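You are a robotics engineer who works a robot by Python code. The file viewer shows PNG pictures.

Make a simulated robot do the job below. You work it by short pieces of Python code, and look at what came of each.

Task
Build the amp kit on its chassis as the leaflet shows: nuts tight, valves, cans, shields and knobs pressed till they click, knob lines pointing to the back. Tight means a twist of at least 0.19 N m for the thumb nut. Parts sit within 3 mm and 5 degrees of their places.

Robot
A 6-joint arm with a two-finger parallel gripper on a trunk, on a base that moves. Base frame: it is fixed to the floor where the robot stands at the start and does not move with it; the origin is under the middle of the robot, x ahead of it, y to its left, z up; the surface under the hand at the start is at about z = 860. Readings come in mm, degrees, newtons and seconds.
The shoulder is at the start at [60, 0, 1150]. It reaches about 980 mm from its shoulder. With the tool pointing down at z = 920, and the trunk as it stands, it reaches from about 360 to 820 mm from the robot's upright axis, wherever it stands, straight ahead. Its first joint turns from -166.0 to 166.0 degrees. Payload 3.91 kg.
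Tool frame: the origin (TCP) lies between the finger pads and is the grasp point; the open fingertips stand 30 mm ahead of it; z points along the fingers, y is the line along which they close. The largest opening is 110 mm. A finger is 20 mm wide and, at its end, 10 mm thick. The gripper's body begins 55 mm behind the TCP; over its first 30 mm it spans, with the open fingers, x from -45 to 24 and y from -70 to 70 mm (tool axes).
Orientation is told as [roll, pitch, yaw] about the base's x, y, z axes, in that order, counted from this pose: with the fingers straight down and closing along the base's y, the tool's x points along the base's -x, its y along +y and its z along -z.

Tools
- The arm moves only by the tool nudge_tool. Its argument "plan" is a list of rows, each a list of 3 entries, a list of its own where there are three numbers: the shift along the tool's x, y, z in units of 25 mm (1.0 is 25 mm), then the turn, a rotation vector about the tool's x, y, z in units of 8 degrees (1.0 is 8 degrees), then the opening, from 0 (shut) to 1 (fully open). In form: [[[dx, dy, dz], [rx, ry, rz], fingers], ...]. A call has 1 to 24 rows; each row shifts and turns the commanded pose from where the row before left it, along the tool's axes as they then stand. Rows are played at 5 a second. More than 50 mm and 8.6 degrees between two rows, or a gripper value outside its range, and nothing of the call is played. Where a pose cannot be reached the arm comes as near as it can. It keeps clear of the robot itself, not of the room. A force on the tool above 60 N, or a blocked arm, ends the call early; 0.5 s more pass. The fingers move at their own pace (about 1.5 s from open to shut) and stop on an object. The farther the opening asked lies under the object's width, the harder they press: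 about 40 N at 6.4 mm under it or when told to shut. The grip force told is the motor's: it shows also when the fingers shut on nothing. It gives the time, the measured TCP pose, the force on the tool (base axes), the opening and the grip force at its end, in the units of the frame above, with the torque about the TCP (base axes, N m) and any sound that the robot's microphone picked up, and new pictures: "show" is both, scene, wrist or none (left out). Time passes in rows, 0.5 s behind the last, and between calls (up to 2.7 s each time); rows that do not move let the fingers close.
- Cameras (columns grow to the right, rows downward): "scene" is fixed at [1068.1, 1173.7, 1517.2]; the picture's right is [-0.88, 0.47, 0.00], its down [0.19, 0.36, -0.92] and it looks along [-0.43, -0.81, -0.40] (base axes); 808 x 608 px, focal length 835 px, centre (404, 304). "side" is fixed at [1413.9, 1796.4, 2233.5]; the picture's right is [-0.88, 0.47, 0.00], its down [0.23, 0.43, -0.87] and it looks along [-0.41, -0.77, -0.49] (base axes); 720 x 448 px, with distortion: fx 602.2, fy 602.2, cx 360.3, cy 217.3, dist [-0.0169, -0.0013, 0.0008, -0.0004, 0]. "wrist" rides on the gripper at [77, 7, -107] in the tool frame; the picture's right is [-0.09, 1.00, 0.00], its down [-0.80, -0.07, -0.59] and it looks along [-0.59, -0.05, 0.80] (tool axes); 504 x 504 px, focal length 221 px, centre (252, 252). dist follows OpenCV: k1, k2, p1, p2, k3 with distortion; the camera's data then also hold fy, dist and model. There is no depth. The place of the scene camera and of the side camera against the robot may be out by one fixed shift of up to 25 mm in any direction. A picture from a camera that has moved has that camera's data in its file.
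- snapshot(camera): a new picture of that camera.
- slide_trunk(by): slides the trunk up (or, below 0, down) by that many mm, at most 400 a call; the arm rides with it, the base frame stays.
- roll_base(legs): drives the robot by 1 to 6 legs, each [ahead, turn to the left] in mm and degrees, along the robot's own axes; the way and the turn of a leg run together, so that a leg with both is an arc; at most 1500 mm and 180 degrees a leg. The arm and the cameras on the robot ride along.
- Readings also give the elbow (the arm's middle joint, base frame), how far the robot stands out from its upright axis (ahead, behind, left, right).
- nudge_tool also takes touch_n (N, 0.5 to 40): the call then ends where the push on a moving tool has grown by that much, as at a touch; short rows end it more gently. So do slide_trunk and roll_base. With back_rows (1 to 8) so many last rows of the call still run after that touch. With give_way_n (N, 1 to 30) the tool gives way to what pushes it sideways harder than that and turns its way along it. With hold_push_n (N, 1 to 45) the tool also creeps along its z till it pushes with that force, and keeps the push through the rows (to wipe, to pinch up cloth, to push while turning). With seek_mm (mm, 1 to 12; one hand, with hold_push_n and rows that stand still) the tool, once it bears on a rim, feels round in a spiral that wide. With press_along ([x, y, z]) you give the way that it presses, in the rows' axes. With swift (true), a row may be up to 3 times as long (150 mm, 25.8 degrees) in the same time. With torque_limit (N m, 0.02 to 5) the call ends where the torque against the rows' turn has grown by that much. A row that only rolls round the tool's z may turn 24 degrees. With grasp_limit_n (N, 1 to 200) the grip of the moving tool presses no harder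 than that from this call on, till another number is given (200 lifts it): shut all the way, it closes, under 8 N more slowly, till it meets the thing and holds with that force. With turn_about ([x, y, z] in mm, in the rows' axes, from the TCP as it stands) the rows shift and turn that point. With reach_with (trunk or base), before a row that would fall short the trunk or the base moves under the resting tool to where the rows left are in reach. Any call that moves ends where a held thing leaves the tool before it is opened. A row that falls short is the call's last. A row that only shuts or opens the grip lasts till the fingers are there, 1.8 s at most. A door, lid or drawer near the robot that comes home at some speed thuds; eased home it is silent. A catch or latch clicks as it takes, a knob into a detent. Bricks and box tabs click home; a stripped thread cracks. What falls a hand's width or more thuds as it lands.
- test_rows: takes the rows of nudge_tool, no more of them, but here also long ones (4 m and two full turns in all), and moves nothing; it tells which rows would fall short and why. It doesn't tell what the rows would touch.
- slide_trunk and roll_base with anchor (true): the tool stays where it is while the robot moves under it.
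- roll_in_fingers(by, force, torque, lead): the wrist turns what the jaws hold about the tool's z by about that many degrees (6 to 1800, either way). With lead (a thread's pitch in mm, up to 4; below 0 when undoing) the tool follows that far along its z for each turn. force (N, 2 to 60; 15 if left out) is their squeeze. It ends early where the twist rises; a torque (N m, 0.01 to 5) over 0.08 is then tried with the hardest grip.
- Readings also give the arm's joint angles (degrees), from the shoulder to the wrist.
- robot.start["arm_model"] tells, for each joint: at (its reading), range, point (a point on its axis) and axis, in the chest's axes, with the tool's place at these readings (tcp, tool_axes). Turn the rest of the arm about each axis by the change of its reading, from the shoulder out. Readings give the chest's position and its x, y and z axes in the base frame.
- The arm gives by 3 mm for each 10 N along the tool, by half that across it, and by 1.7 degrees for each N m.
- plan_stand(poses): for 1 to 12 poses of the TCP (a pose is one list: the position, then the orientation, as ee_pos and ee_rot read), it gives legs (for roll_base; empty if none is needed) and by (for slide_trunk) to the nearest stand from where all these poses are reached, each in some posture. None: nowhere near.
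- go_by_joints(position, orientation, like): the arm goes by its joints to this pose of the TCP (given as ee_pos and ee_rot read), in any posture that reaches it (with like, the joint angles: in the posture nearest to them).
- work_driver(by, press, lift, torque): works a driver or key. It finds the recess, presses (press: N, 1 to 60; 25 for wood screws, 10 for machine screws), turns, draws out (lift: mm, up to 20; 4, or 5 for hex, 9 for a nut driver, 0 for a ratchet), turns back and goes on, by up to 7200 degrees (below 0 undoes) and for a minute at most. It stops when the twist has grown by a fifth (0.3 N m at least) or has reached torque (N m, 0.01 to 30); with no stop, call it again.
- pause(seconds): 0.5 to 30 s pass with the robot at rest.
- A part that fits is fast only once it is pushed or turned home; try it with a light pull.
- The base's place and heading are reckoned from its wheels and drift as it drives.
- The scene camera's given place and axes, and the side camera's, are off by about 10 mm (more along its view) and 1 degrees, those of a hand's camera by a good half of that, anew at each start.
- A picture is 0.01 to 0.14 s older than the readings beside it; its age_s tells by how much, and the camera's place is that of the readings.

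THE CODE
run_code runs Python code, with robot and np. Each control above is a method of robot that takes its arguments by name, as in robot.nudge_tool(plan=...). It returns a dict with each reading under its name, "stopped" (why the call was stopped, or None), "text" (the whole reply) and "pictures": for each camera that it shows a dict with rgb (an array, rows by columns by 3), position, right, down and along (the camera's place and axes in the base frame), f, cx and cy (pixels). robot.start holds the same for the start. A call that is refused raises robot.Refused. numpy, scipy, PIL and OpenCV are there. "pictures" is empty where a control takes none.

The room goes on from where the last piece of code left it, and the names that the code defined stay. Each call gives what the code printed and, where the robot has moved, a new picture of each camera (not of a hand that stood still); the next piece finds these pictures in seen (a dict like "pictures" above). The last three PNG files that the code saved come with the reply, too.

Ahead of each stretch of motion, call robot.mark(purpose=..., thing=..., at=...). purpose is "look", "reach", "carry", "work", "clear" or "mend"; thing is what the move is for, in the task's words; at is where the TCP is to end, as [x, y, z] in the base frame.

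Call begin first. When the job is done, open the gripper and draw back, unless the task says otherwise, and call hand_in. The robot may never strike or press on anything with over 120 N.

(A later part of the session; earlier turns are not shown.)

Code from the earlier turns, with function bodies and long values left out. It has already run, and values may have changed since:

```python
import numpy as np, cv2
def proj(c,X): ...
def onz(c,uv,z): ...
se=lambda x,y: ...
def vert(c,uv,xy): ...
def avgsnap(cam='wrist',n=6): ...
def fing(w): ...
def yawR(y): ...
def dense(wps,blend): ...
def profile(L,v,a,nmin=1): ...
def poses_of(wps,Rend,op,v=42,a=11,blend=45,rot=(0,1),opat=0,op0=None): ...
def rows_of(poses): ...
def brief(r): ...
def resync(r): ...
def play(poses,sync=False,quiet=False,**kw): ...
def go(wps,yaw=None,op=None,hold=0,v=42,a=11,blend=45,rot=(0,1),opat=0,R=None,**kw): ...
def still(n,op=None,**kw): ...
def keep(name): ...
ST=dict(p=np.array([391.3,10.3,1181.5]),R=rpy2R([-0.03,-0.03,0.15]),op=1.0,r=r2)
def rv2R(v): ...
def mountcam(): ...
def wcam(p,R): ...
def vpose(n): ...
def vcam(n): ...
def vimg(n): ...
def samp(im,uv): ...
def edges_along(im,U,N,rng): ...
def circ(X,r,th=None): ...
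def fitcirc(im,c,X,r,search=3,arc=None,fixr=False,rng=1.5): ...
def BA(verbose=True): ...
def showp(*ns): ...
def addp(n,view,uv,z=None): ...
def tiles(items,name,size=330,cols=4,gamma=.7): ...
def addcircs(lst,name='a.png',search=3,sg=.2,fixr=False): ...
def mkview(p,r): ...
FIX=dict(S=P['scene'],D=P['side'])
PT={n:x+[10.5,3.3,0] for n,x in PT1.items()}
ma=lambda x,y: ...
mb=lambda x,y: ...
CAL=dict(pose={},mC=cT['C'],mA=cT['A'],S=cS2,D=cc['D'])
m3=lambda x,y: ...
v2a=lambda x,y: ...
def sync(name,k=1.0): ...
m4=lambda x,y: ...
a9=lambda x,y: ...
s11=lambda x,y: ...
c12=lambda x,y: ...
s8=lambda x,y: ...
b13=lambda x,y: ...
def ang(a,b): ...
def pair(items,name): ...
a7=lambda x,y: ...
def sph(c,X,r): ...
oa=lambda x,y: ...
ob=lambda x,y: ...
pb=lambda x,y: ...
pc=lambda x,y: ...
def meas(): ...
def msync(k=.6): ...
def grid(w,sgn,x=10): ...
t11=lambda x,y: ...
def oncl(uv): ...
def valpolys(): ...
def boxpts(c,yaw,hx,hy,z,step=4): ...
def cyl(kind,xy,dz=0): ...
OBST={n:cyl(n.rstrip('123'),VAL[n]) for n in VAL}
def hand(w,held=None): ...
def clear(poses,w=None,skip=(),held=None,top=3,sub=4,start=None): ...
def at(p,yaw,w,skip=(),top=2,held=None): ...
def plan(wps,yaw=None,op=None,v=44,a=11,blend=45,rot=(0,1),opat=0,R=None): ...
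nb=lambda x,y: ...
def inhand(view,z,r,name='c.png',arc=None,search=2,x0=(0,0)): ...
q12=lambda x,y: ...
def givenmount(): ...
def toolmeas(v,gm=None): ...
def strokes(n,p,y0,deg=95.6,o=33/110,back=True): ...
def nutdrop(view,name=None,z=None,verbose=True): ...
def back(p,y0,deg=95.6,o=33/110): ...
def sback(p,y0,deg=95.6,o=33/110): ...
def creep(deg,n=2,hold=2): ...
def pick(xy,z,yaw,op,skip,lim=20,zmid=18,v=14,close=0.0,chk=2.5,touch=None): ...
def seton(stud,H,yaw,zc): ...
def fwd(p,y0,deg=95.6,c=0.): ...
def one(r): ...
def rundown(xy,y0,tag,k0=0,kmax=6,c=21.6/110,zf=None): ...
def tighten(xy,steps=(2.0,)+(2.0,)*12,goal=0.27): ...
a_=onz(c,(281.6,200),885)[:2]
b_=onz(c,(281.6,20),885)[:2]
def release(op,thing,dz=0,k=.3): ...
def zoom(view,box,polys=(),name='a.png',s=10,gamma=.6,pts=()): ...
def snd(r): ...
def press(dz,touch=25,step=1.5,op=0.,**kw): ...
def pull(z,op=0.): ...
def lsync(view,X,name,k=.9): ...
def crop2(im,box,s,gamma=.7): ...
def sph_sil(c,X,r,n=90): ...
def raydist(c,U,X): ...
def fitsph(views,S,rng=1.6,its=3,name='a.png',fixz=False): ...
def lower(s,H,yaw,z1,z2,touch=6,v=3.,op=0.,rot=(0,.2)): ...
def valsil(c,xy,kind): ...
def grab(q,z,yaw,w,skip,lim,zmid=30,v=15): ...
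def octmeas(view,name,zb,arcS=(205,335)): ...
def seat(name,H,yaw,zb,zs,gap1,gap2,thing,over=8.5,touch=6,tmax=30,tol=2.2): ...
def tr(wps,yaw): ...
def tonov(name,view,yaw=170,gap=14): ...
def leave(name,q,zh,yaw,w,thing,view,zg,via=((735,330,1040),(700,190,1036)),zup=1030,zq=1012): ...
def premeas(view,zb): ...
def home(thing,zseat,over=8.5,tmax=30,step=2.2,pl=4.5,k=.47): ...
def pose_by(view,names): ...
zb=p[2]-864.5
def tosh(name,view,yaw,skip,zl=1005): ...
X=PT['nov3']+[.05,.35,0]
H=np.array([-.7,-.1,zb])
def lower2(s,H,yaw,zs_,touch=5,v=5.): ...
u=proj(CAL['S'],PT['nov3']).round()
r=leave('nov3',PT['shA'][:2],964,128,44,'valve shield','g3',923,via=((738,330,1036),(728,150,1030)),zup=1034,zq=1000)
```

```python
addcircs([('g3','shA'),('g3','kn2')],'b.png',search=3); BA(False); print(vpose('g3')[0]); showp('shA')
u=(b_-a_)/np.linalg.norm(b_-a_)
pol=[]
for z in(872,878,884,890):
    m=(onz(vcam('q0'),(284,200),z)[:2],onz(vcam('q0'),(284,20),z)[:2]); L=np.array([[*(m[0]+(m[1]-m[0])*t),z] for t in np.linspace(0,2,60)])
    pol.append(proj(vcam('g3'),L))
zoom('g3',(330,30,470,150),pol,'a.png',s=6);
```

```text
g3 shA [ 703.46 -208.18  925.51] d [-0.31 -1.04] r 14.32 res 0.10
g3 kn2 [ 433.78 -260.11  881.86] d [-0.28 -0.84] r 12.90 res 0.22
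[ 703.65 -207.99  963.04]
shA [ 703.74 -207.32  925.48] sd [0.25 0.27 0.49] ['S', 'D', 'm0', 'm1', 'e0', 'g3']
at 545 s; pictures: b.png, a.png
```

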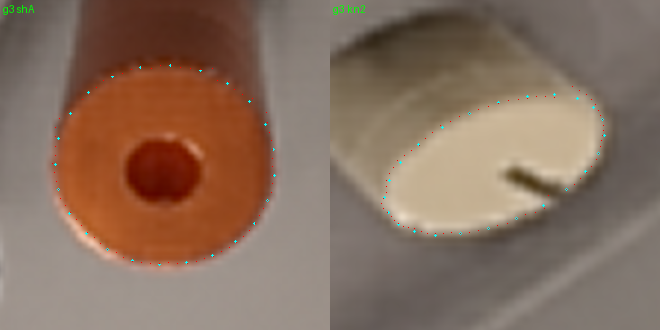

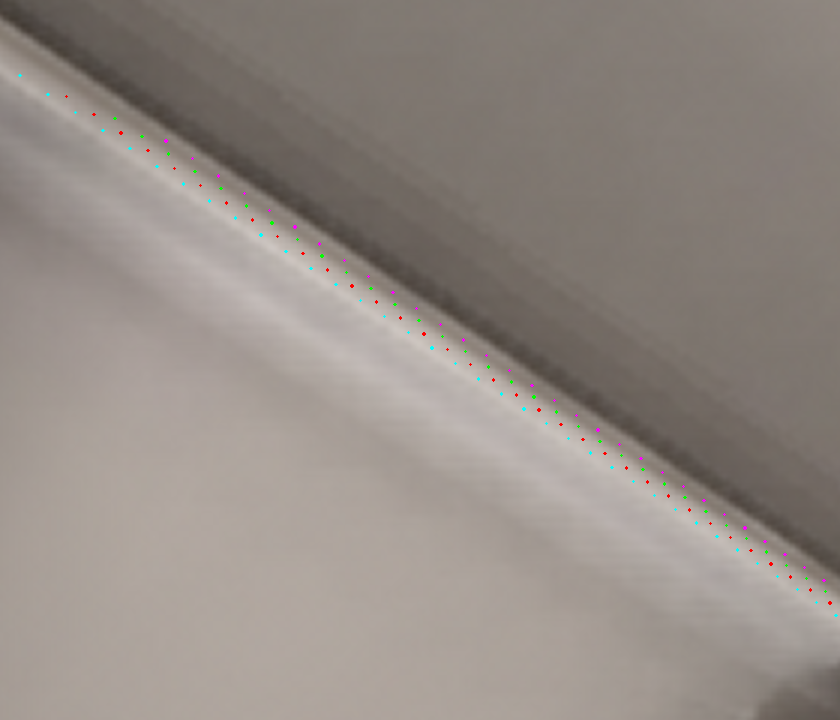

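```python
sync('g3',.7); r=grab(PT['shA'][:2],924,128,44,('shA',),25,v=12); keep('g4')
assert 26.5<r['grip_width']<30
p,R=vpose('g4'); zt=p[2]-PT['shA'][2]; zb=p[2]-864.5; print(p,zt,zb,snd(r),'expected in hand',(np.r_[PT['shA'][:2],p[2]]-p)@R)
del OBST['shA']; sync('g4',.3)
r=tosh('nov2','g5',171,('preB',),zl=985)
def shmeas(view,name):
    mc=mountcam(); im=vimg(view); c=vcam(view)
    A,ra,res,E1=fitcirc(im,mc,[0,0,zt],14.6,search=2); B,rb,res,E2=fitcirc(im,mc,A,4.6,search=1.5); C,rc,res,E3=fitcirc(im,mc,[A[0],A[1],zb],14.7,search=1.5,arc=[(-60,60)],fixr=True)
    print(view,'top',A,round(ra,2),'hole',B,round(rb,2),'bottom',C)
    FIX['tmp']=avgsnap('scene',16); u=proj(CAL['S'],PT[name]).round(); zoom('tmp',(u[0]-30,u[1]-70,u[0]+30,u[1]+20),[],'a.png',s=10)
    zoom(view,(215,145,345,270),[proj(mc,circ(C,14.7))]+[proj(c,circ(PT[k],12.5)) for k in('nov3','nov2','nov1')]+[proj(c,circ([*PT[name][:2],915],12.5)),E1,E2],'b.png',s=8)
    return A,B,C
A,B,C=shmeas('g5','nov2')
zt0,zb0=zt,zb; zt,zb=-2.37,58.67
mc=mountcam(); print('prev',fitcirc(vimg('g2'),mc,[-.7,0,zb],14.7,search=1.5,arc=[(-60,60)],fixr=True)[0],fitcirc(vimg('g2'),mc,[-.7,0,zt],14.6,search=2)[:2],fitcirc(vimg('g2'),mc,[-.7,0,zt],4.6,search=1.5)[:2]); zt,zb=zt0,zb0
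```

```text
at [ 703.68 -207.73  963.33] [  0.01   0.16 128.1 ]
[((120.3, 'tip', [704.0, -207.0, 924.0]), 'rack'), ((156.9, 'finger', [704.0, -207.0, 924.0]), 'rim'), ((191.8, 'flange', [704.0, -207.0, 924.0]), 'shB')]
t 548.0 pos [702.3, -208.1, 923.5] rot [0.1, -0.1, 127.9] F [-0.4, -1.4, 0.9] T [-0.01, -0.04, -0.01] w 27.9 ff 22.7 stop None
   > mean force: [-0.17, 0.03, 0.16]
   > joints allow a turn about the tool's z of: [330.0, -10.0]
   cmd [ 703.74 -207.32  924.  ] meas-cmd [-1.44 -0.78 -0.5 ] drot [ 0.1 -0.1 -0.1] J [33.5, 75.2, 0.0, 34.1, -0.1, 70.9, -161.3] chest z 1150.0
[ 702.5  -207.01  924.18] -1.2964163012842391 59.679099973033885 ['mean force: [-0.17, 0.03, 0.16]'] expected in hand [ 1.01 -0.79 -0.  ]
   at [ 703.37 -207.23  924.05] [  0.04  -0.04 127.96]
22 [((25.8, 'held', [743.0, 425.0, 1058.0]), 'preA'), ((30.1, 'held', [748.0, 505.0, 1038.0]), 'shieldC'), ((33.4, 'held', [730.0, 248.0, 1056.0]), 'canA'), ((33.8, 'held', [740.0, 381.0, 1057.0]), 'rectA'), ((36.4, 'held', [735.0, 314.0, 1057.0]), 'canB')]
every row is in reach
t 552.9 pos [748.9, 504.7, 1039.0] rot [-0.1, -0.3, 170.6] F [-0.2, -0.3, 0.6] T [-0.01, -0.03, -0.02] w 27.9 ff 22.7 stop None
   > joints allow a turn about the tool's z of: [320.0, -20.0]
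   cmd [ 748.2   505.17 1037.68] meas-cmd [ 0.7  -0.47  1.32] drot [-0.1 -0.3 -0.4] J [-23.3, 62.8, 0.0, 41.4, 0.2, 75.9, -147.2] chest z 1150.1
[ 749.57  505.48 1039.36]
g5 top [ 1.  -0.1 -1.3] 14.44 hole [ 0.77 -0.06 -1.3 ] 4.75 bottom [ 0.25 -0.1  59.68]
prev [-1.06  0.02 58.67] (array([-0.49, -0.13, -2.37]), np.float64(14.672510420037744)) (array([-0.82, -0.26, -2.37]), np.float64(4.7525242691439304))
at 553 s; pictures: scene, wrist, side, a.png, b.png
```

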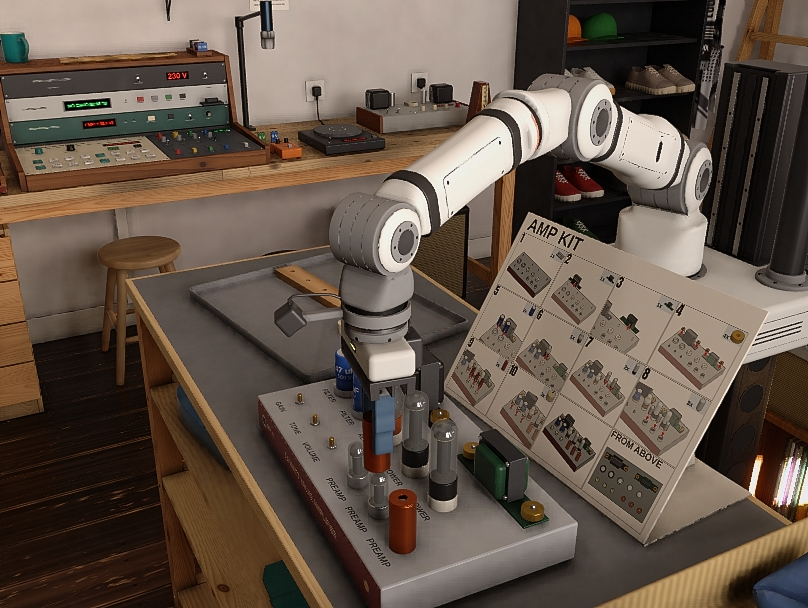

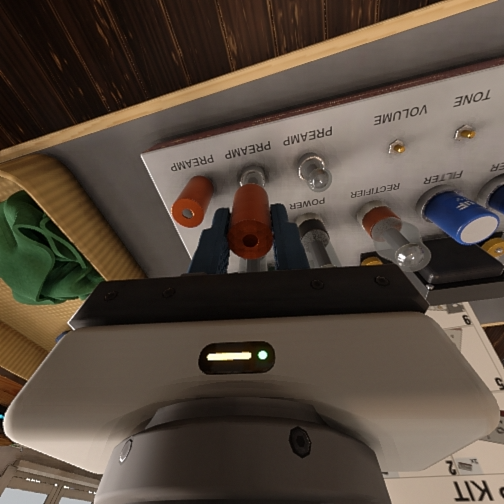

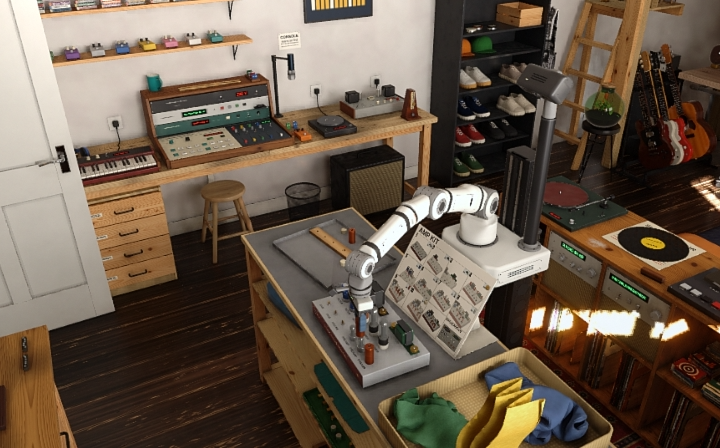

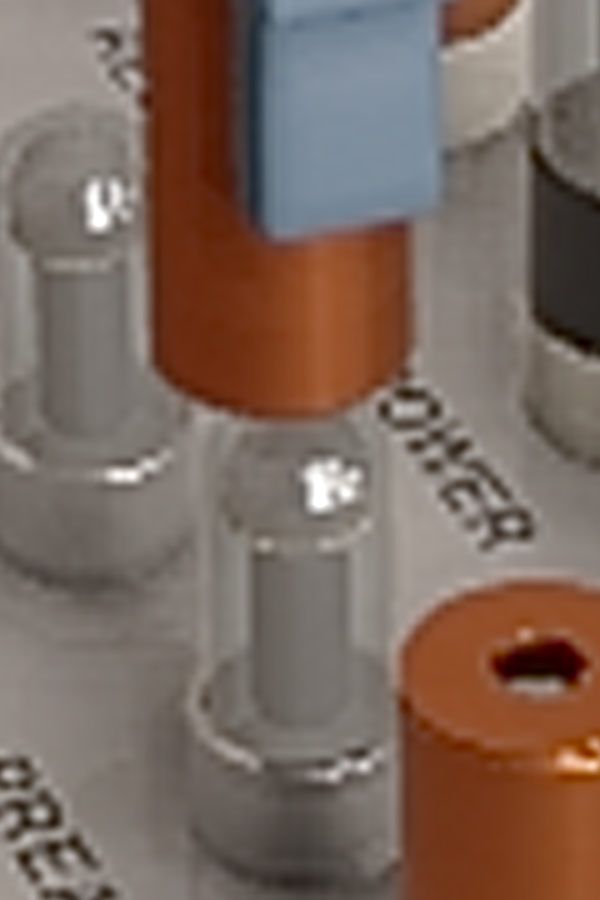

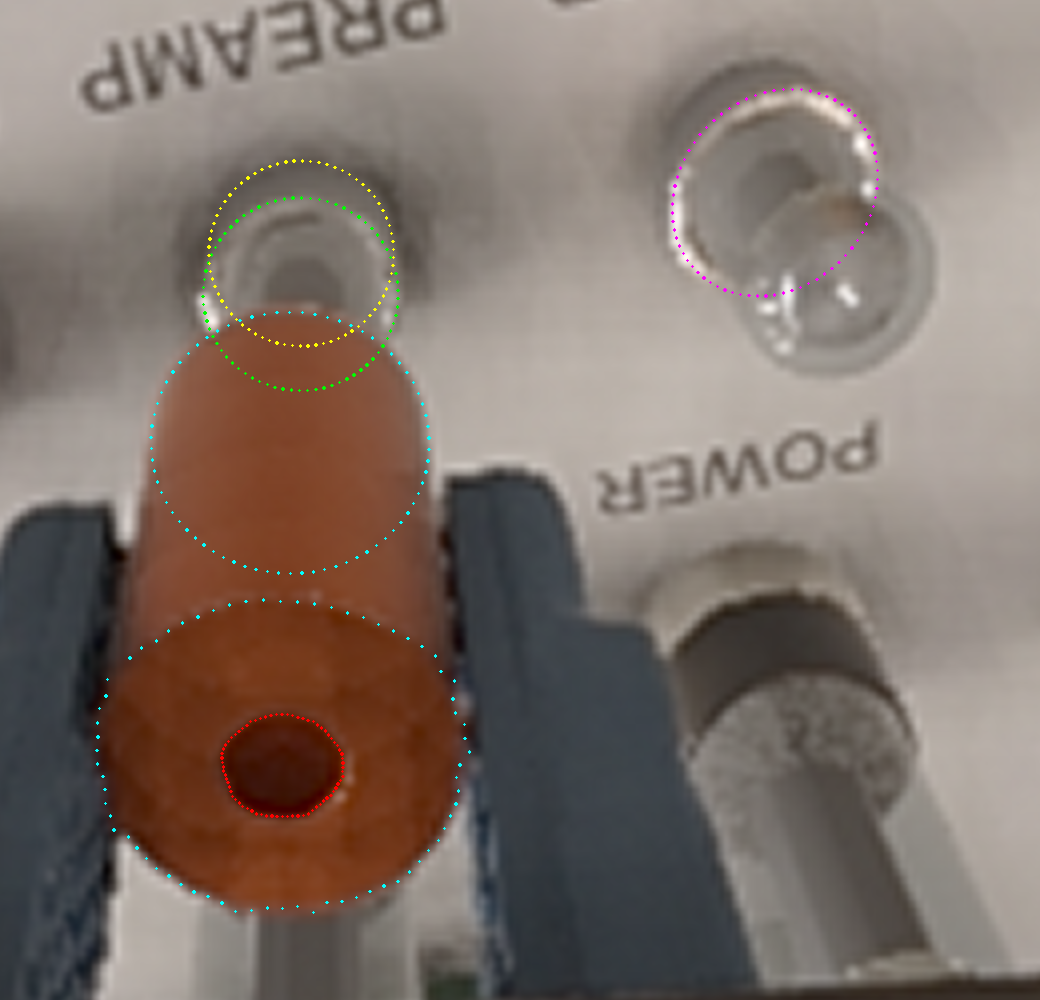

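```python
X=PT['nov2']+[.2,.2,0]; lsync('g5',X,'nov2',.85); H=np.array([.7,-.1,zb])
r,T=lower2(PT['nov2'],H,171,[972+zb+2,934+zb,925+zb]); g=r['ee_pos'][2]-zb; print('shield bottom',g)
if r['stopped'] is None and g<927: r=home('valve shield',914+zb,over=7,tmax=20,step=2,pl=3,k=.55)
```

```text
at [ 749.19  505.26 1039.1 ] [ -0.04  -0.15 170.79]
t 556.5 pos [748.2, 506.2, 988.8] rot [-0.1, -0.2, 171.1] F [0.7, 0.4, 1.4] T [-0.05, -0.03, 0.0] w 27.9 ff 23.1 stop stopped in row 15: the force on the tool changed by as much as was asked; the commanded pose now lies on the row's line, as far along as the tool got
   > joints allow a turn about the tool's z of: [320.0, -20.0]
   > stopped in row 15: the force on the tool changed by as much as was asked; the commanded pose now lies on the row's line, as far along as the tool got
   cmd [747.49 505.18 984.68] meas-cmd [0.71 1.02 4.12] drot [-0.1 -0.2  0.1] J [-23.3, 65.1, 0.0, 44.5, 0.2, 70.6, -147.7] chest z 1150.0
   rows 15 target [747.49 505.18] ["stopped in row 15: the force on the tool changed by as much as was asked; the commanded pose now lies on the row's line, as far along as the tool got"]
shield bottom 929.1209000269661
at 556 s; pictures: scene, wrist, side
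```

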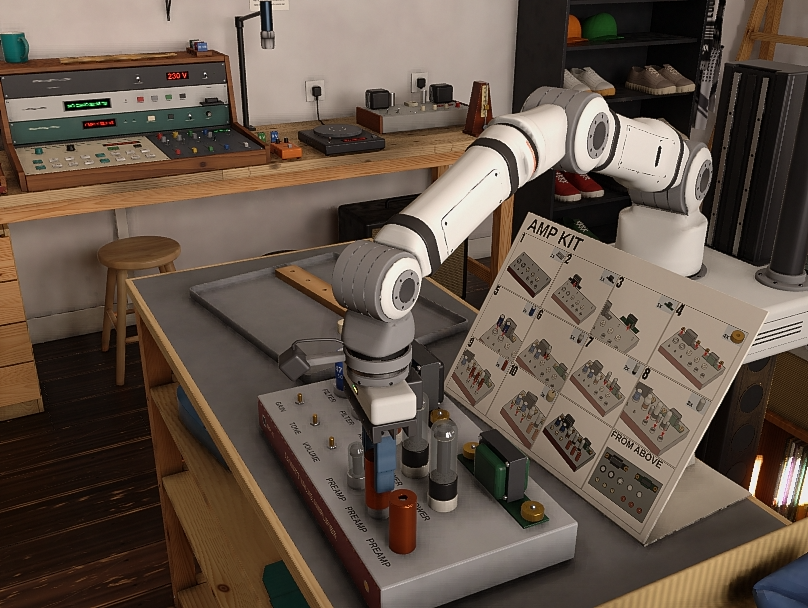

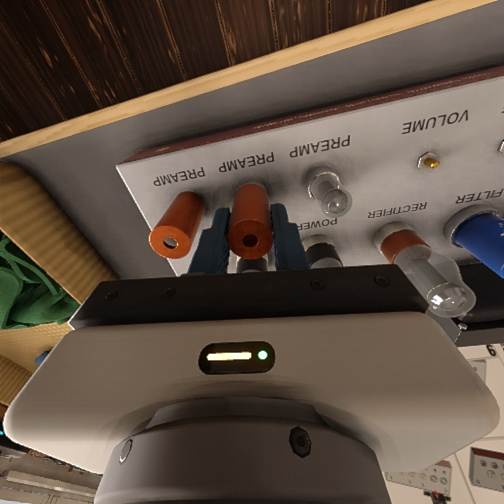

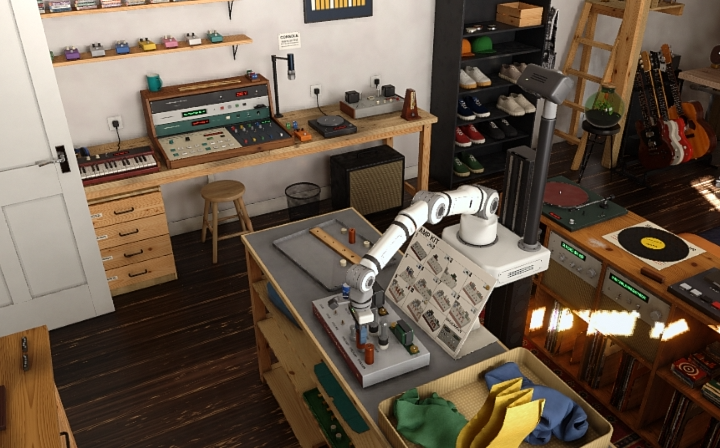

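```python
keep('g6'); c=vcam('g6'); print(vpose('g6')[0])
FIX['tmp']=avgsnap('scene',16); u=proj(CAL['S'],PT['nov2']).round(); zoom('tmp',(u[0]-25,u[1]-20,u[0]+25,u[1]+25),[],'a.png',s=16)
zoom('g6',(220,170,285,225),[proj(mc,circ([.25,-.1,zb],14.7)),proj(c,circ([*PT['nov2'][:2],915],12.5))],'b.png',s=13)
zoom('g6',(300,155,360,220),[proj(c,circ(PT['nov1'],12.5)),proj(c,circ([*PT['nov1'][:2],915],12.5))],'c.png',s=12);
```

```text
[748.86 506.06 989.23]
at 556 s; pictures: a.png, b.png, c.png
```

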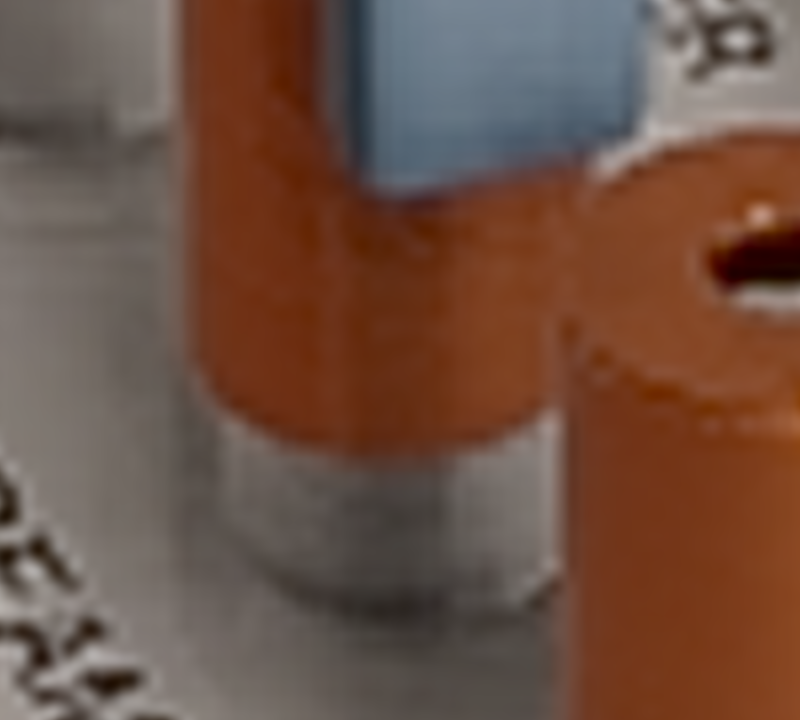

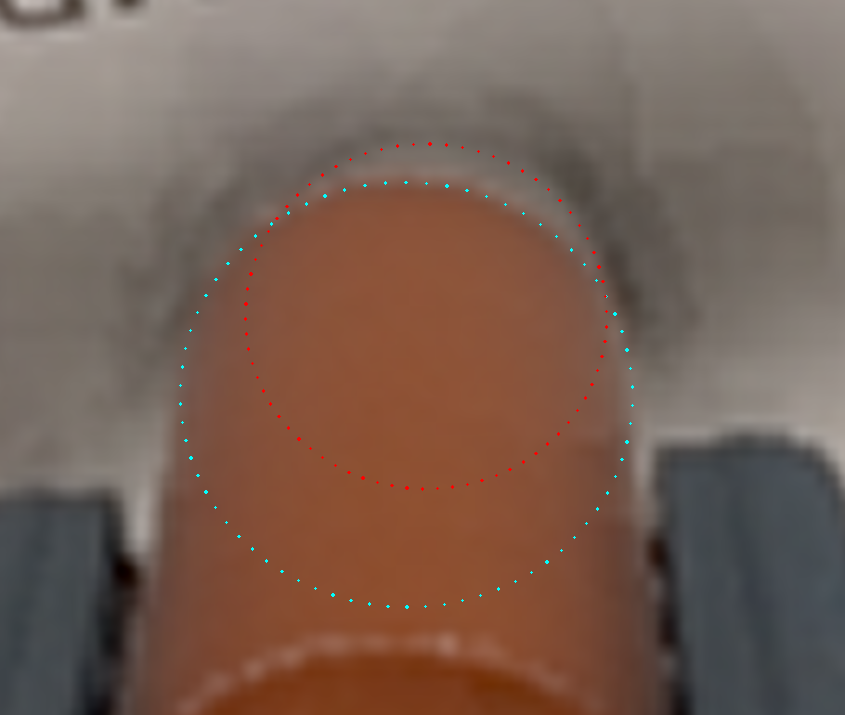

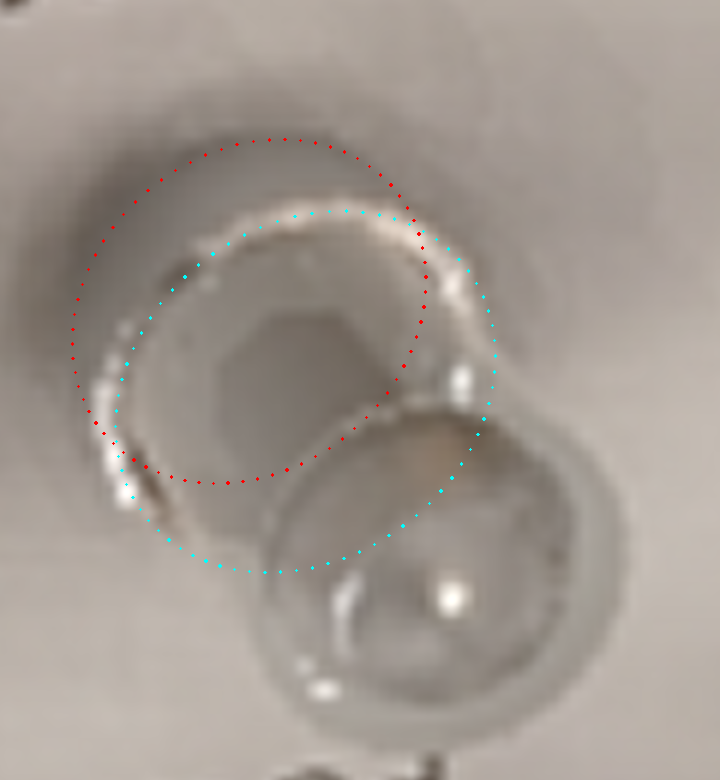

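```python
T=ST['p']+[-.8,.4,0]; R_=ST['R']
ps=[(T+[0,0,dz],R_,0.) for dz in(.4,0,-1.5,-3.5,-5.5)]
r=play(ps,touch_n=7); g=r['ee_pos'][2]-zb; print(g)
if r['stopped']: ST['p']=np.array([T[0],T[1],r['ee_pos'][2]-.45*r['contact_force'][2]]); ST['R']=R_
elif g<926.5: r=home('valve shield',914+zb,over=7,tmax=20,step=2,pl=3,k=.55)
```

```text
t 557.9 pos [747.3, 505.7, 983.3] rot [0.0, -0.3, 171.1] F [-0.3, -0.9, -0.4] T [-0.06, -0.02, -0.01] w 27.9 ff 22.7 stop None
   > joints allow a turn about the tool's z of: [320.0, -20.0]
   cmd [746.69 505.58 982.67] meas-cmd [0.61 0.12 0.63] drot [ 0.  -0.3  0.1] J [-23.4, 65.1, 0.0, 45.3, 0.2, 69.8, -147.6] chest z 1150.0
923.6209000269661
  t 559.7 pos [748.3, 504.3, 973.0] [0.2, -0.2, 171.1] F [-1.0, -2.8, 8.6] T [-0.11, 0.06, 0.04] w 27.9  ['heard: snap']
   gap -0.7
  pull t 560.6 pos [748.4, 504.3, 973.0] cmd z 973.1 F [-2.5, -2.8, -1.1] w 27.9  ['mean force: [-2.53, -2.18, -0.86]']
at 561 s; pictures: scene, wrist, side
```

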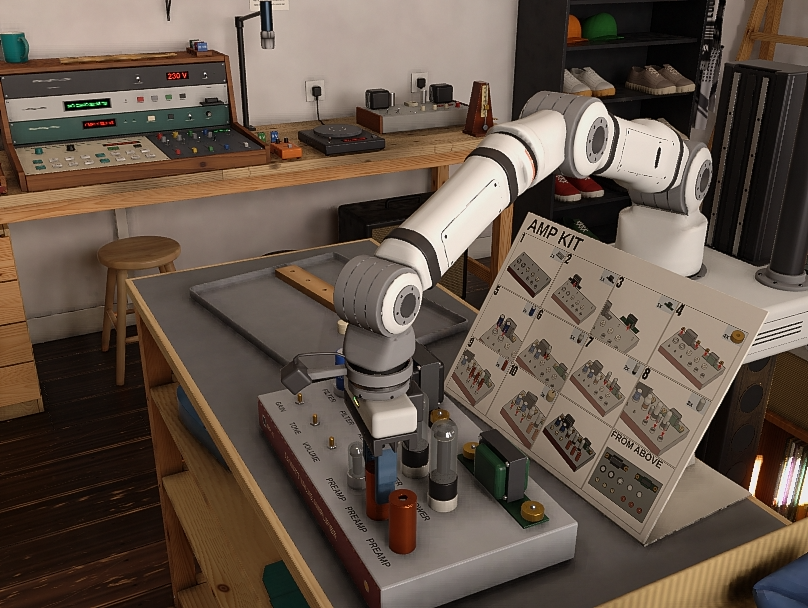

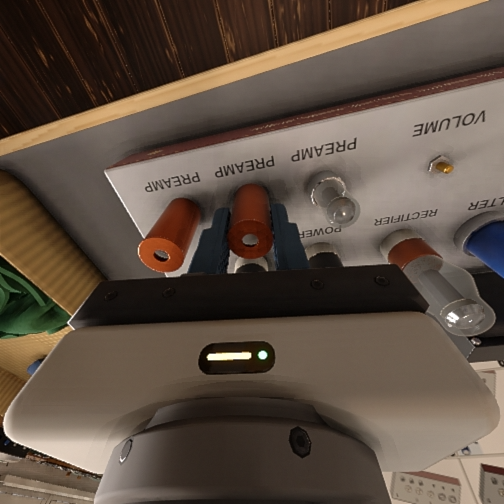

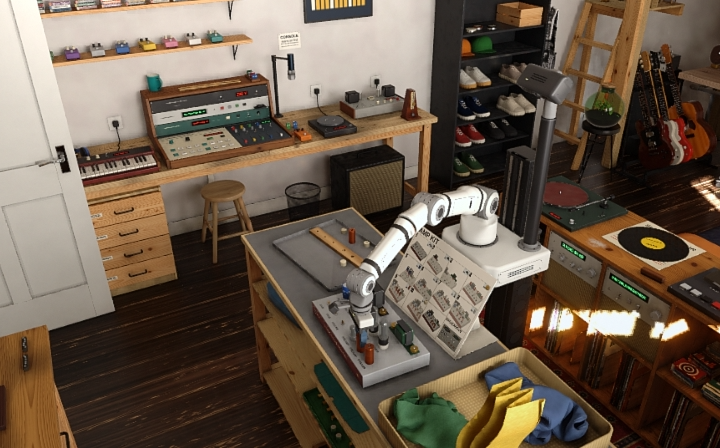

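```python
r=pull(974.9)
assert r['contact_force'][2]<-2.2 and r['ee_pos'][2]<973.8
r=release(41/110,'valve shield',dz=-1.2,k=.5)
del OBST['preB']; OBST['shieldB']=cyl('sh',PT['nov2'],50)
r=leave('nov2',PT['shB'][:2],964,116,44,'valve shield','g7',923,via=((738,330,1036),(690,180,1032)),zup=1036,zq=1000)
```

```text
pull t 561.3 pos [748.4, 504.3, 973.0] cmd z 974.9 F [-2.8, -2.5, -5.2] w 27.9  ['mean force: [-2.8, -2.74, -4.67]']
  t 562.1 pos [747.7, 505.7, 976.1] yaw [0.2, -0.3, 171.1] F [-0.1, 0.5, -0.5] Tz 0.01 w 40.8 ff 0.0  []
   cmd [746.69 505.58 973.7 ] [  0.   0. 171.]
   meas [748.2  506.54 976.51] [  0.2   -0.27 171.13] err [1.51 0.97 2.81]
22 [((4.9, 'tip', [747.0, 506.0, 977.0]), 'shieldB'), ((8.6, 'finger', [747.0, 506.0, 977.0]), 'shieldC'), ((10.0, 'tip', [438.0, -171.0, 964.0]), 'shB'), ((13.6, 'box', [747.0, 506.0, 977.0]), 'pwB'), ((14.8, 'finger', [747.0, 506.0, 977.0]), 'preA')]
every row is in reach
t 566.9 pos [437.8, -171.1, 961.4] rot [-0.2, 0.1, 116.1] F [0.7, 0.7, -0.1] T [-0.02, 0.01, 0.0] w 44.0 ff 0.1 stop None
   > joints allow a turn about the tool's z of: [330.0, -10.0]
   cmd [ 437.85 -171.15  964.  ] meas-cmd [-0.05  0.05 -2.6 ] drot [-0.2  0.1  0.1] J [46.3, 38.2, 0.0, 104.9, 0.3, 36.7, -162.6] chest z 1149.9
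[ 438.16 -171.17  961.5 ] {'kn1': array([268., 251.]), 'kn2': array([303.,  82.]), 'kn3': array([121., 266.]), 'shB': array([252., 215.])}
at 567 s; pictures: scene, wrist, side
```

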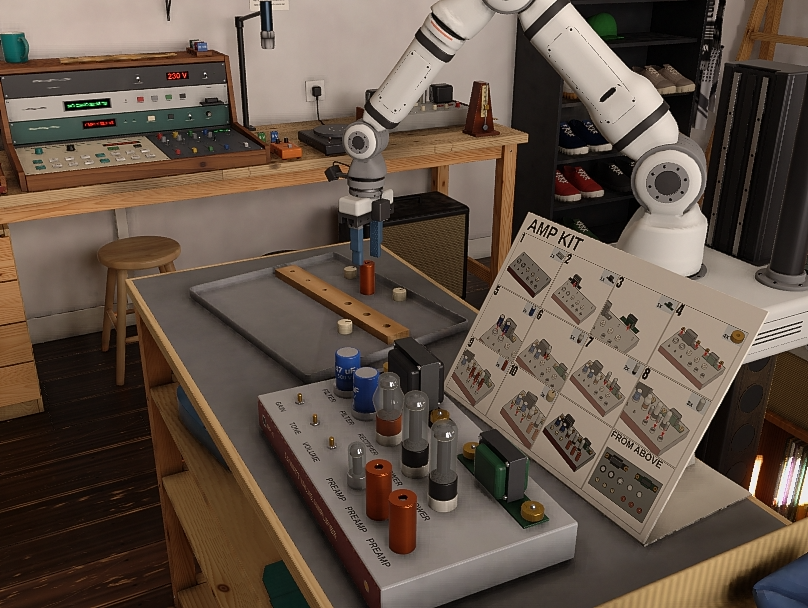

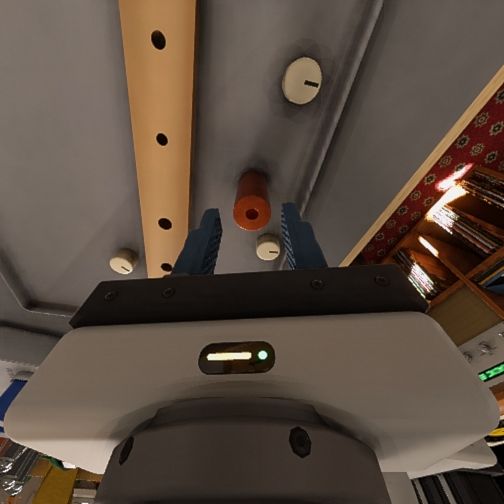

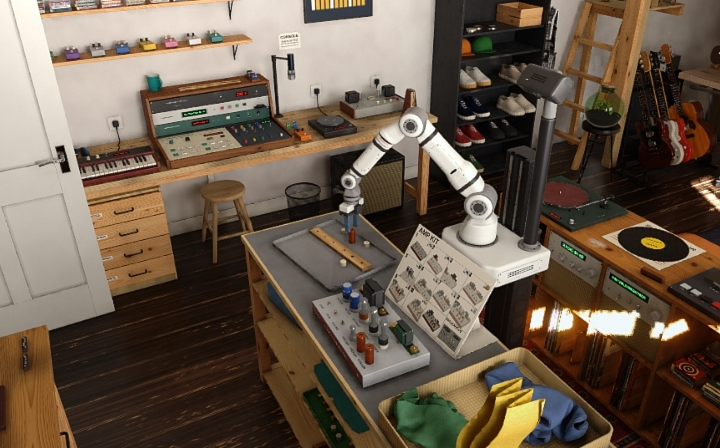

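```python
addcircs([('g7','shB'),('g7','kn2'),('g7','kn1')],'c.png',search=3); BA(False); print(vpose('g7')[0]); showp('shB')
sync('g7',.7); r=grab(PT['shB'][:2],924,116,44,('shB',),25,v=12); keep('g8')
assert 26.5<r['grip_width']<30
p,R=vpose('g8'); zt=p[2]-PT['shB'][2]; zb=p[2]-864.5; print(p,zt,zb,snd(r),'expected in hand',(np.r_[PT['shB'][:2],p[2]]-p)@R)
del OBST['shB']; sync('g8',.3)
r=tosh('nov1','g9',172,('preA',),zl=990)
A,B,C=shmeas('g9','nov1')
```

```text
g7 shB [ 437.75 -172.01  925.54] d [-0.1  -0.86] r 14.40 res 0.12
g7 kn2 [ 434.01 -259.11  881.86] d [-0.03  0.18] r 13.01 res 0.08
g7 kn1 [ 397.1  -114.69  881.88] d [-0.33 -0.11] r 12.78 res 0.14
[ 438.35 -171.1   962.1 ]
shB [ 437.79 -171.25  925.45] sd [0.17 0.16 0.48] ['S', 'v0', 'D', 'v1', 'v2', 'p0', 'q0', 'e0', 'f4', 'f7', 'g7']
   at [ 438.2  -171.12  962.67] [ -0.13   0.1  116.05]
[((28.0, 'tip', [438.0, -171.0, 924.0]), 'rack'), ((48.0, 'tip', [438.0, -171.0, 924.0]), 'kn1'), ((56.1, 'tip', [438.0, -171.0, 924.0]), 'kn2')]
t 569.6 pos [438.8, -171.5, 923.9] rot [0.2, -0.3, 116.2] F [-0.5, -0.2, -0.4] T [-0.03, 0.02, -0.01] w 29.0 ff 22.8 stop None
   > mean force: [-0.17, 0.09, 0.07]
   > joints allow a turn about the tool's z of: [330.0, -10.0]
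   cmd [ 437.79 -171.25  924.  ] meas-cmd [ 1.01 -0.25 -0.1 ] drot [ 0.2 -0.3  0.2] J [46.3, 42.5, 0.0, 104.6, 0.0, 33.2, -162.2] chest z 1149.8
[ 438.45 -171.54  924.14] -1.305841661757313 59.64274715071224 ['mean force: [-0.17, 0.09, 0.07]'] expected in hand [-0.55  0.47  0.  ]
   at [ 437.99 -171.34  924.04] [  0.03  -0.07 116.04]
22 [((30.1, 'held', [746.0, 445.0, 1038.0]), 'shieldB'), ((33.6, 'held', [724.0, 222.0, 1055.0]), 'canA'), ((34.8, 'tip', [438.0, -171.0, 925.0]), 'rack'), ((35.8, 'held', [742.0, 385.0, 1058.0]), 'rectA'), ((38.5, 'held', [736.0, 310.0, 1057.0]), 'canB')]
every row is in reach
t 574.4 pos [746.0, 445.0, 1038.1] rot [-0.2, 0.0, 171.7] F [0.7, -0.1, -0.6] T [0.0, 0.03, -0.02] w 28.9 ff 23.0 stop None
   > joints allow a turn about the tool's z of: [320.0, -20.0]
   cmd [ 746.    445.23 1037.64] meas-cmd [-0.   -0.23  0.46] drot [-0.2  0.  -0.3] J [-18.9, 56.7, 0.0, 53.8, 0.2, 69.4, -152.7] chest z 1149.9
[ 746.25  444.71 1037.71]
g9 top [-0.53 -0.12 -1.31] 14.6 hole [-0.79 -0.24 -1.31] 4.77 bottom [-0.69  0.03 59.64]
at 574 s; pictures: scene, wrist, side, c.png, a.png, b.png
```

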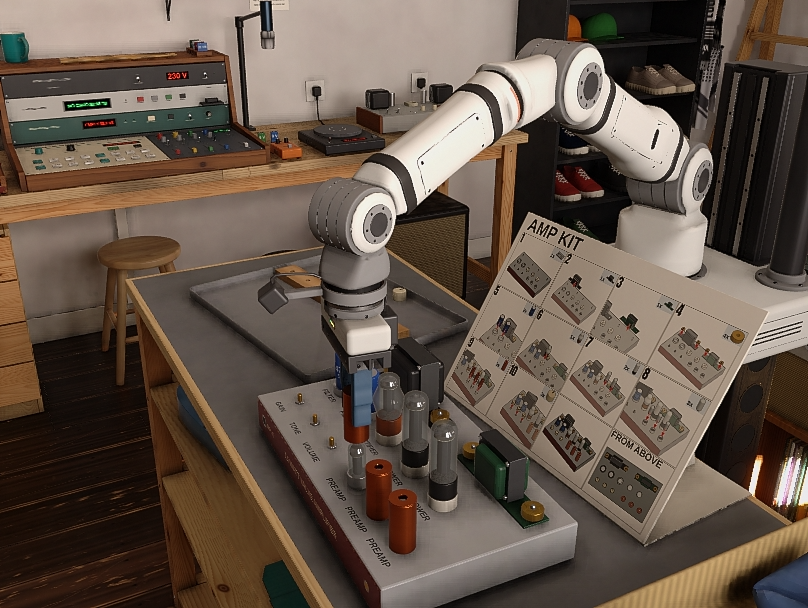

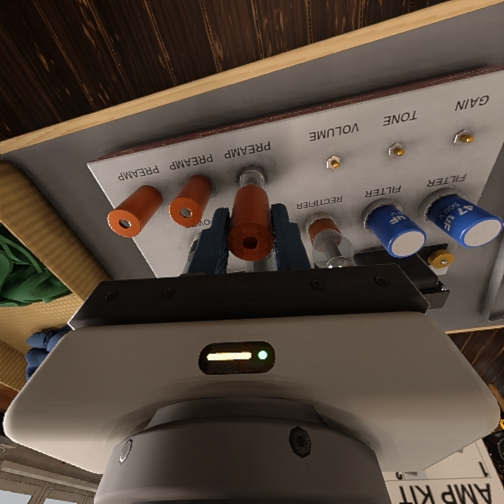

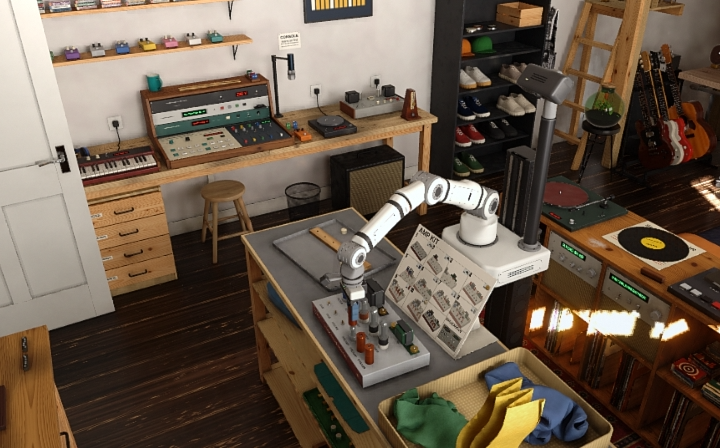

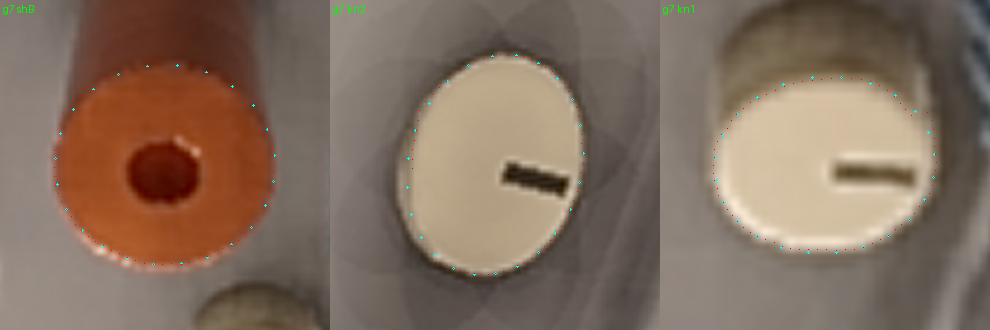

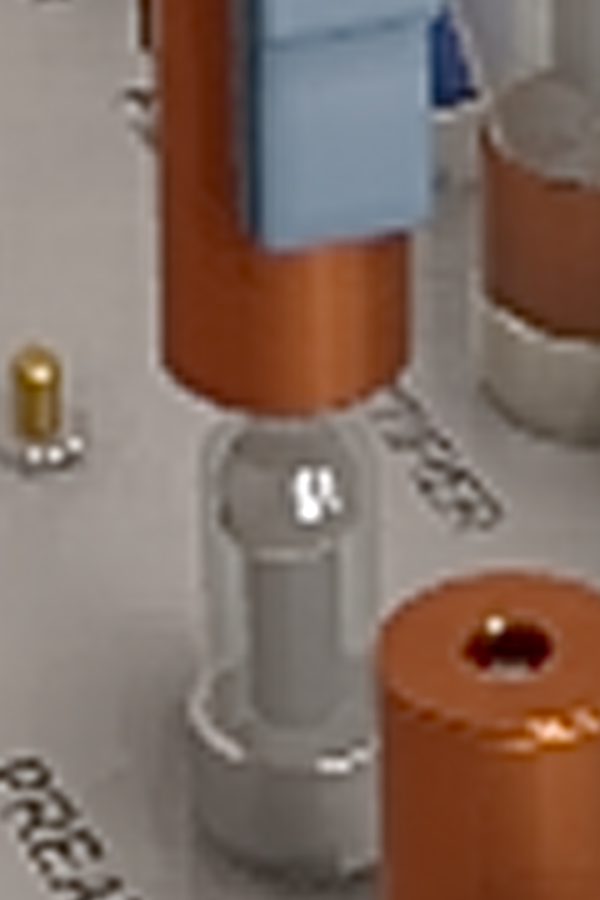

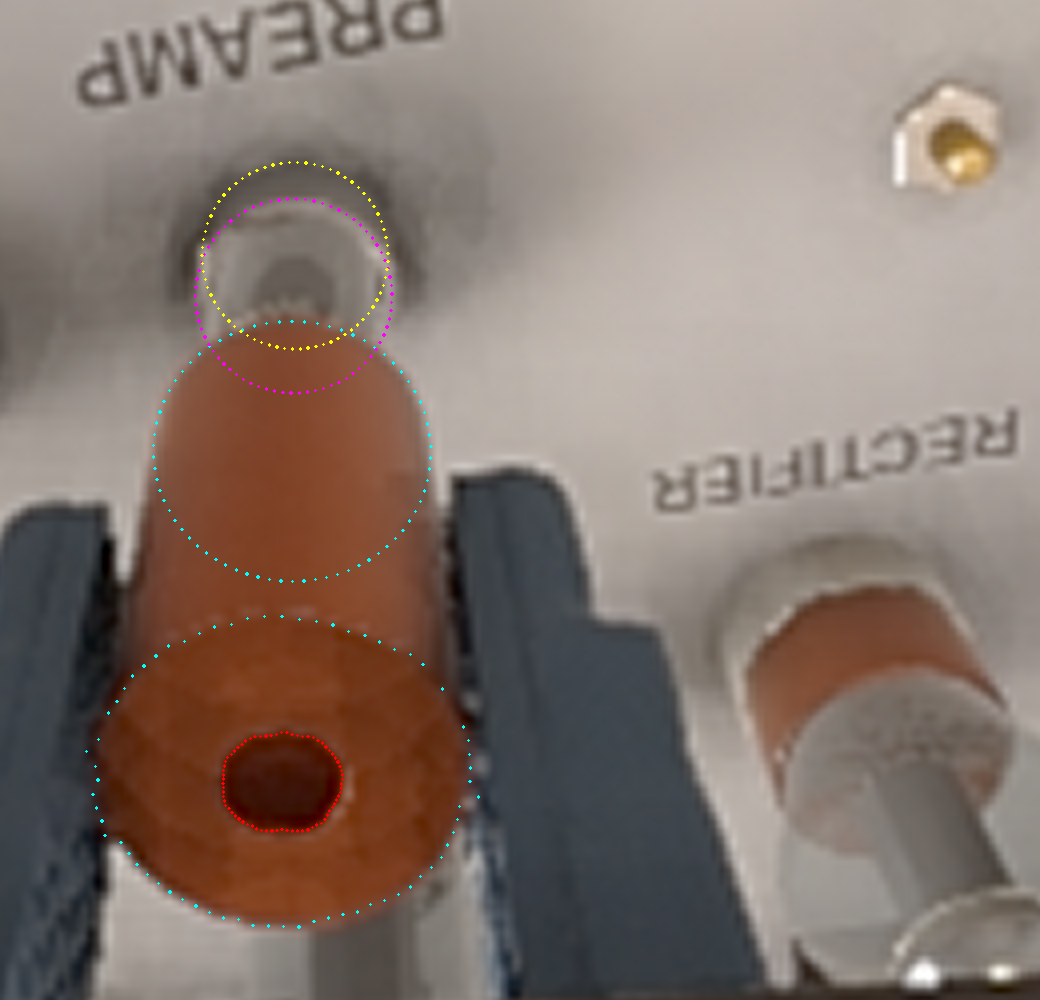

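```python
X=PT['nov1']+[-.15,-.2,0]; lsync('g9',X,'nov1',.85); H=np.array([-.55,-.05,zb])
r,T=lower2(PT['nov1'],H,172,[972+zb+2,934+zb,925+zb],touch=6); g=r['ee_pos'][2]-zb; print('shield bottom',g)
if r['stopped'] is None and g<927: r=home('valve shield',914+zb,over=7,tmax=20,step=2,pl=3.8,k=.57)
```

```text
at [ 746.34  444.96 1037.7 ] [ -0.08  -0.01 171.82]
t 578.2 pos [748.3, 444.4, 989.7] rot [-0.3, 0.0, 172.2] F [-0.5, 0.7, 0.9] T [-0.02, 0.01, 0.0] w 28.9 ff 22.3 stop stopped in row 15: the force on the tool changed by as much as was asked; the commanded pose now lies on the row's line, as far along as the tool got
   > joints allow a turn about the tool's z of: [320.0, -20.0]
   > stopped in row 15: the force on the tool changed by as much as was asked; the commanded pose now lies on the row's line, as far along as the tool got
   cmd [746.54 445.1  984.64] meas-cmd [ 1.76 -0.7   5.06] drot [-0.3  0.   0.2] J [-18.9, 59.8, 0.0, 55.6, 0.2, 64.6, -153.2] chest z 1149.8
   rows 15 target [746.54 445.1 ] ["stopped in row 15: the force on the tool changed by as much as was asked; the commanded pose now lies on the row's line, as far along as the tool got"]
shield bottom 930.0572528492878
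at 578 s; pictures: scene, wrist, side
```

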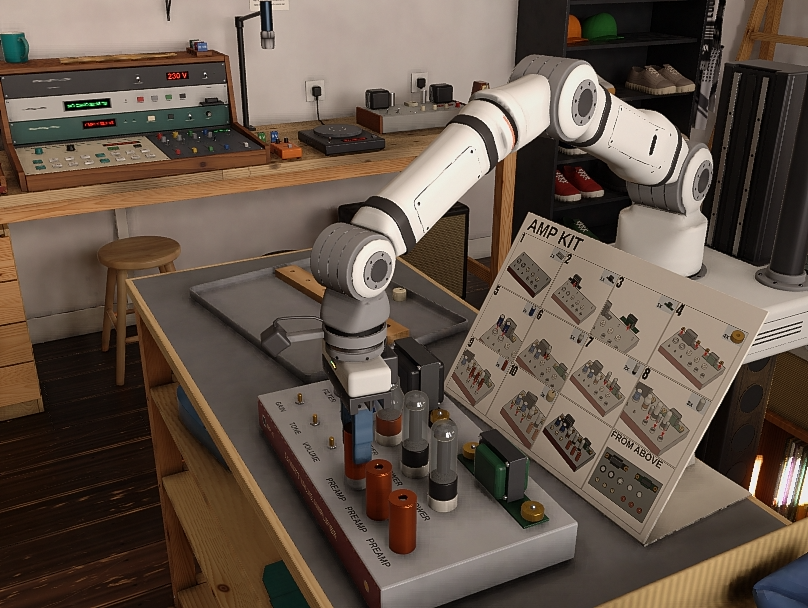

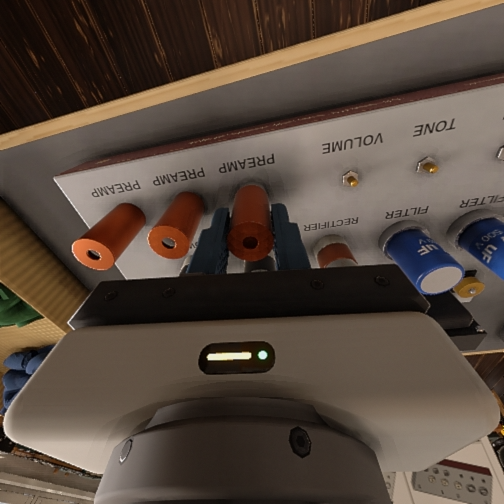

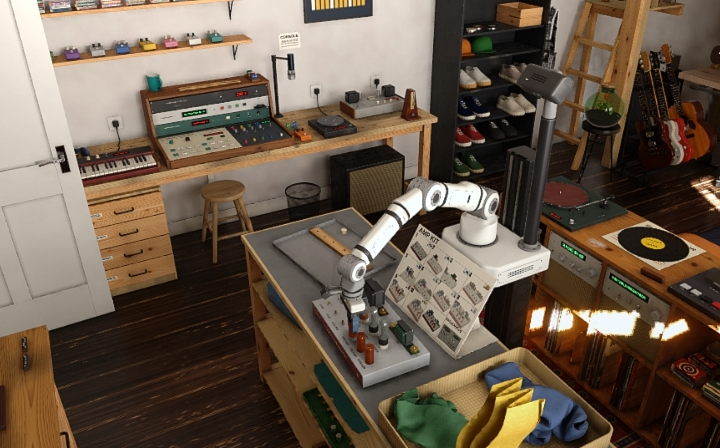

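```python
keep('h0'); c=vcam('h0'); print(vpose('h0')[0])
FIX['tmp']=avgsnap('scene',16); u=proj(CAL['S'],PT['nov1']).round(); zoom('tmp',(u[0]-25,u[1]-20,u[0]+25,u[1]+25),[proj(CAL['S'],circ([*PT['nov1'][:2],915],12.5)),proj(CAL['S'],circ([*PT['nov1'][:2],930.8],14.7))],'a.png',s=16)
zoom('h0',(220,170,285,225),[proj(mc,circ([-.69,0,zb],14.7)),proj(c,circ([*PT['nov1'][:2],915],12.5))],'b.png',s=13)
for k in('nov2','nov3'):
    X,rr,res,E=fitcirc(vimg('h0'),c,[*PT[k][:2],975.8],14.6,search=3); print(k,X[:2]-PT[k][:2],rr)
    X,rr,res,E=fitcirc(vimg('g9'),vcam('g9'),[*PT[k][:2],975.8],14.6,search=3); print('  g9',k,X[:2]-PT[k][:2],rr)
for v in('h0','g9'):
    X,rr,res,E=fitcirc(vimg(v),vcam(v),[*PT['cl2'][:2],976.5],14.65,search=3); print(v,'cl2',X[:2]-PT['cl2'][:2],rr)
```

```text
[747.54 444.62 989.52]
nov2 [ 0.75 -0.95] 14.29602250130295
  g9 nov2 [-0.25 -0.84] 14.249135081836362
nov3 [ 0.71 -0.45] 14.837152843701807
  g9 nov3 [-0.19 -0.22] 14.753810186296077
h0 cl2 [ 0.28 -0.5 ] 14.684982768845337
g9 cl2 [-0.74  0.22] 14.727642862060767
at 578 s; pictures: a.png, b.png
```

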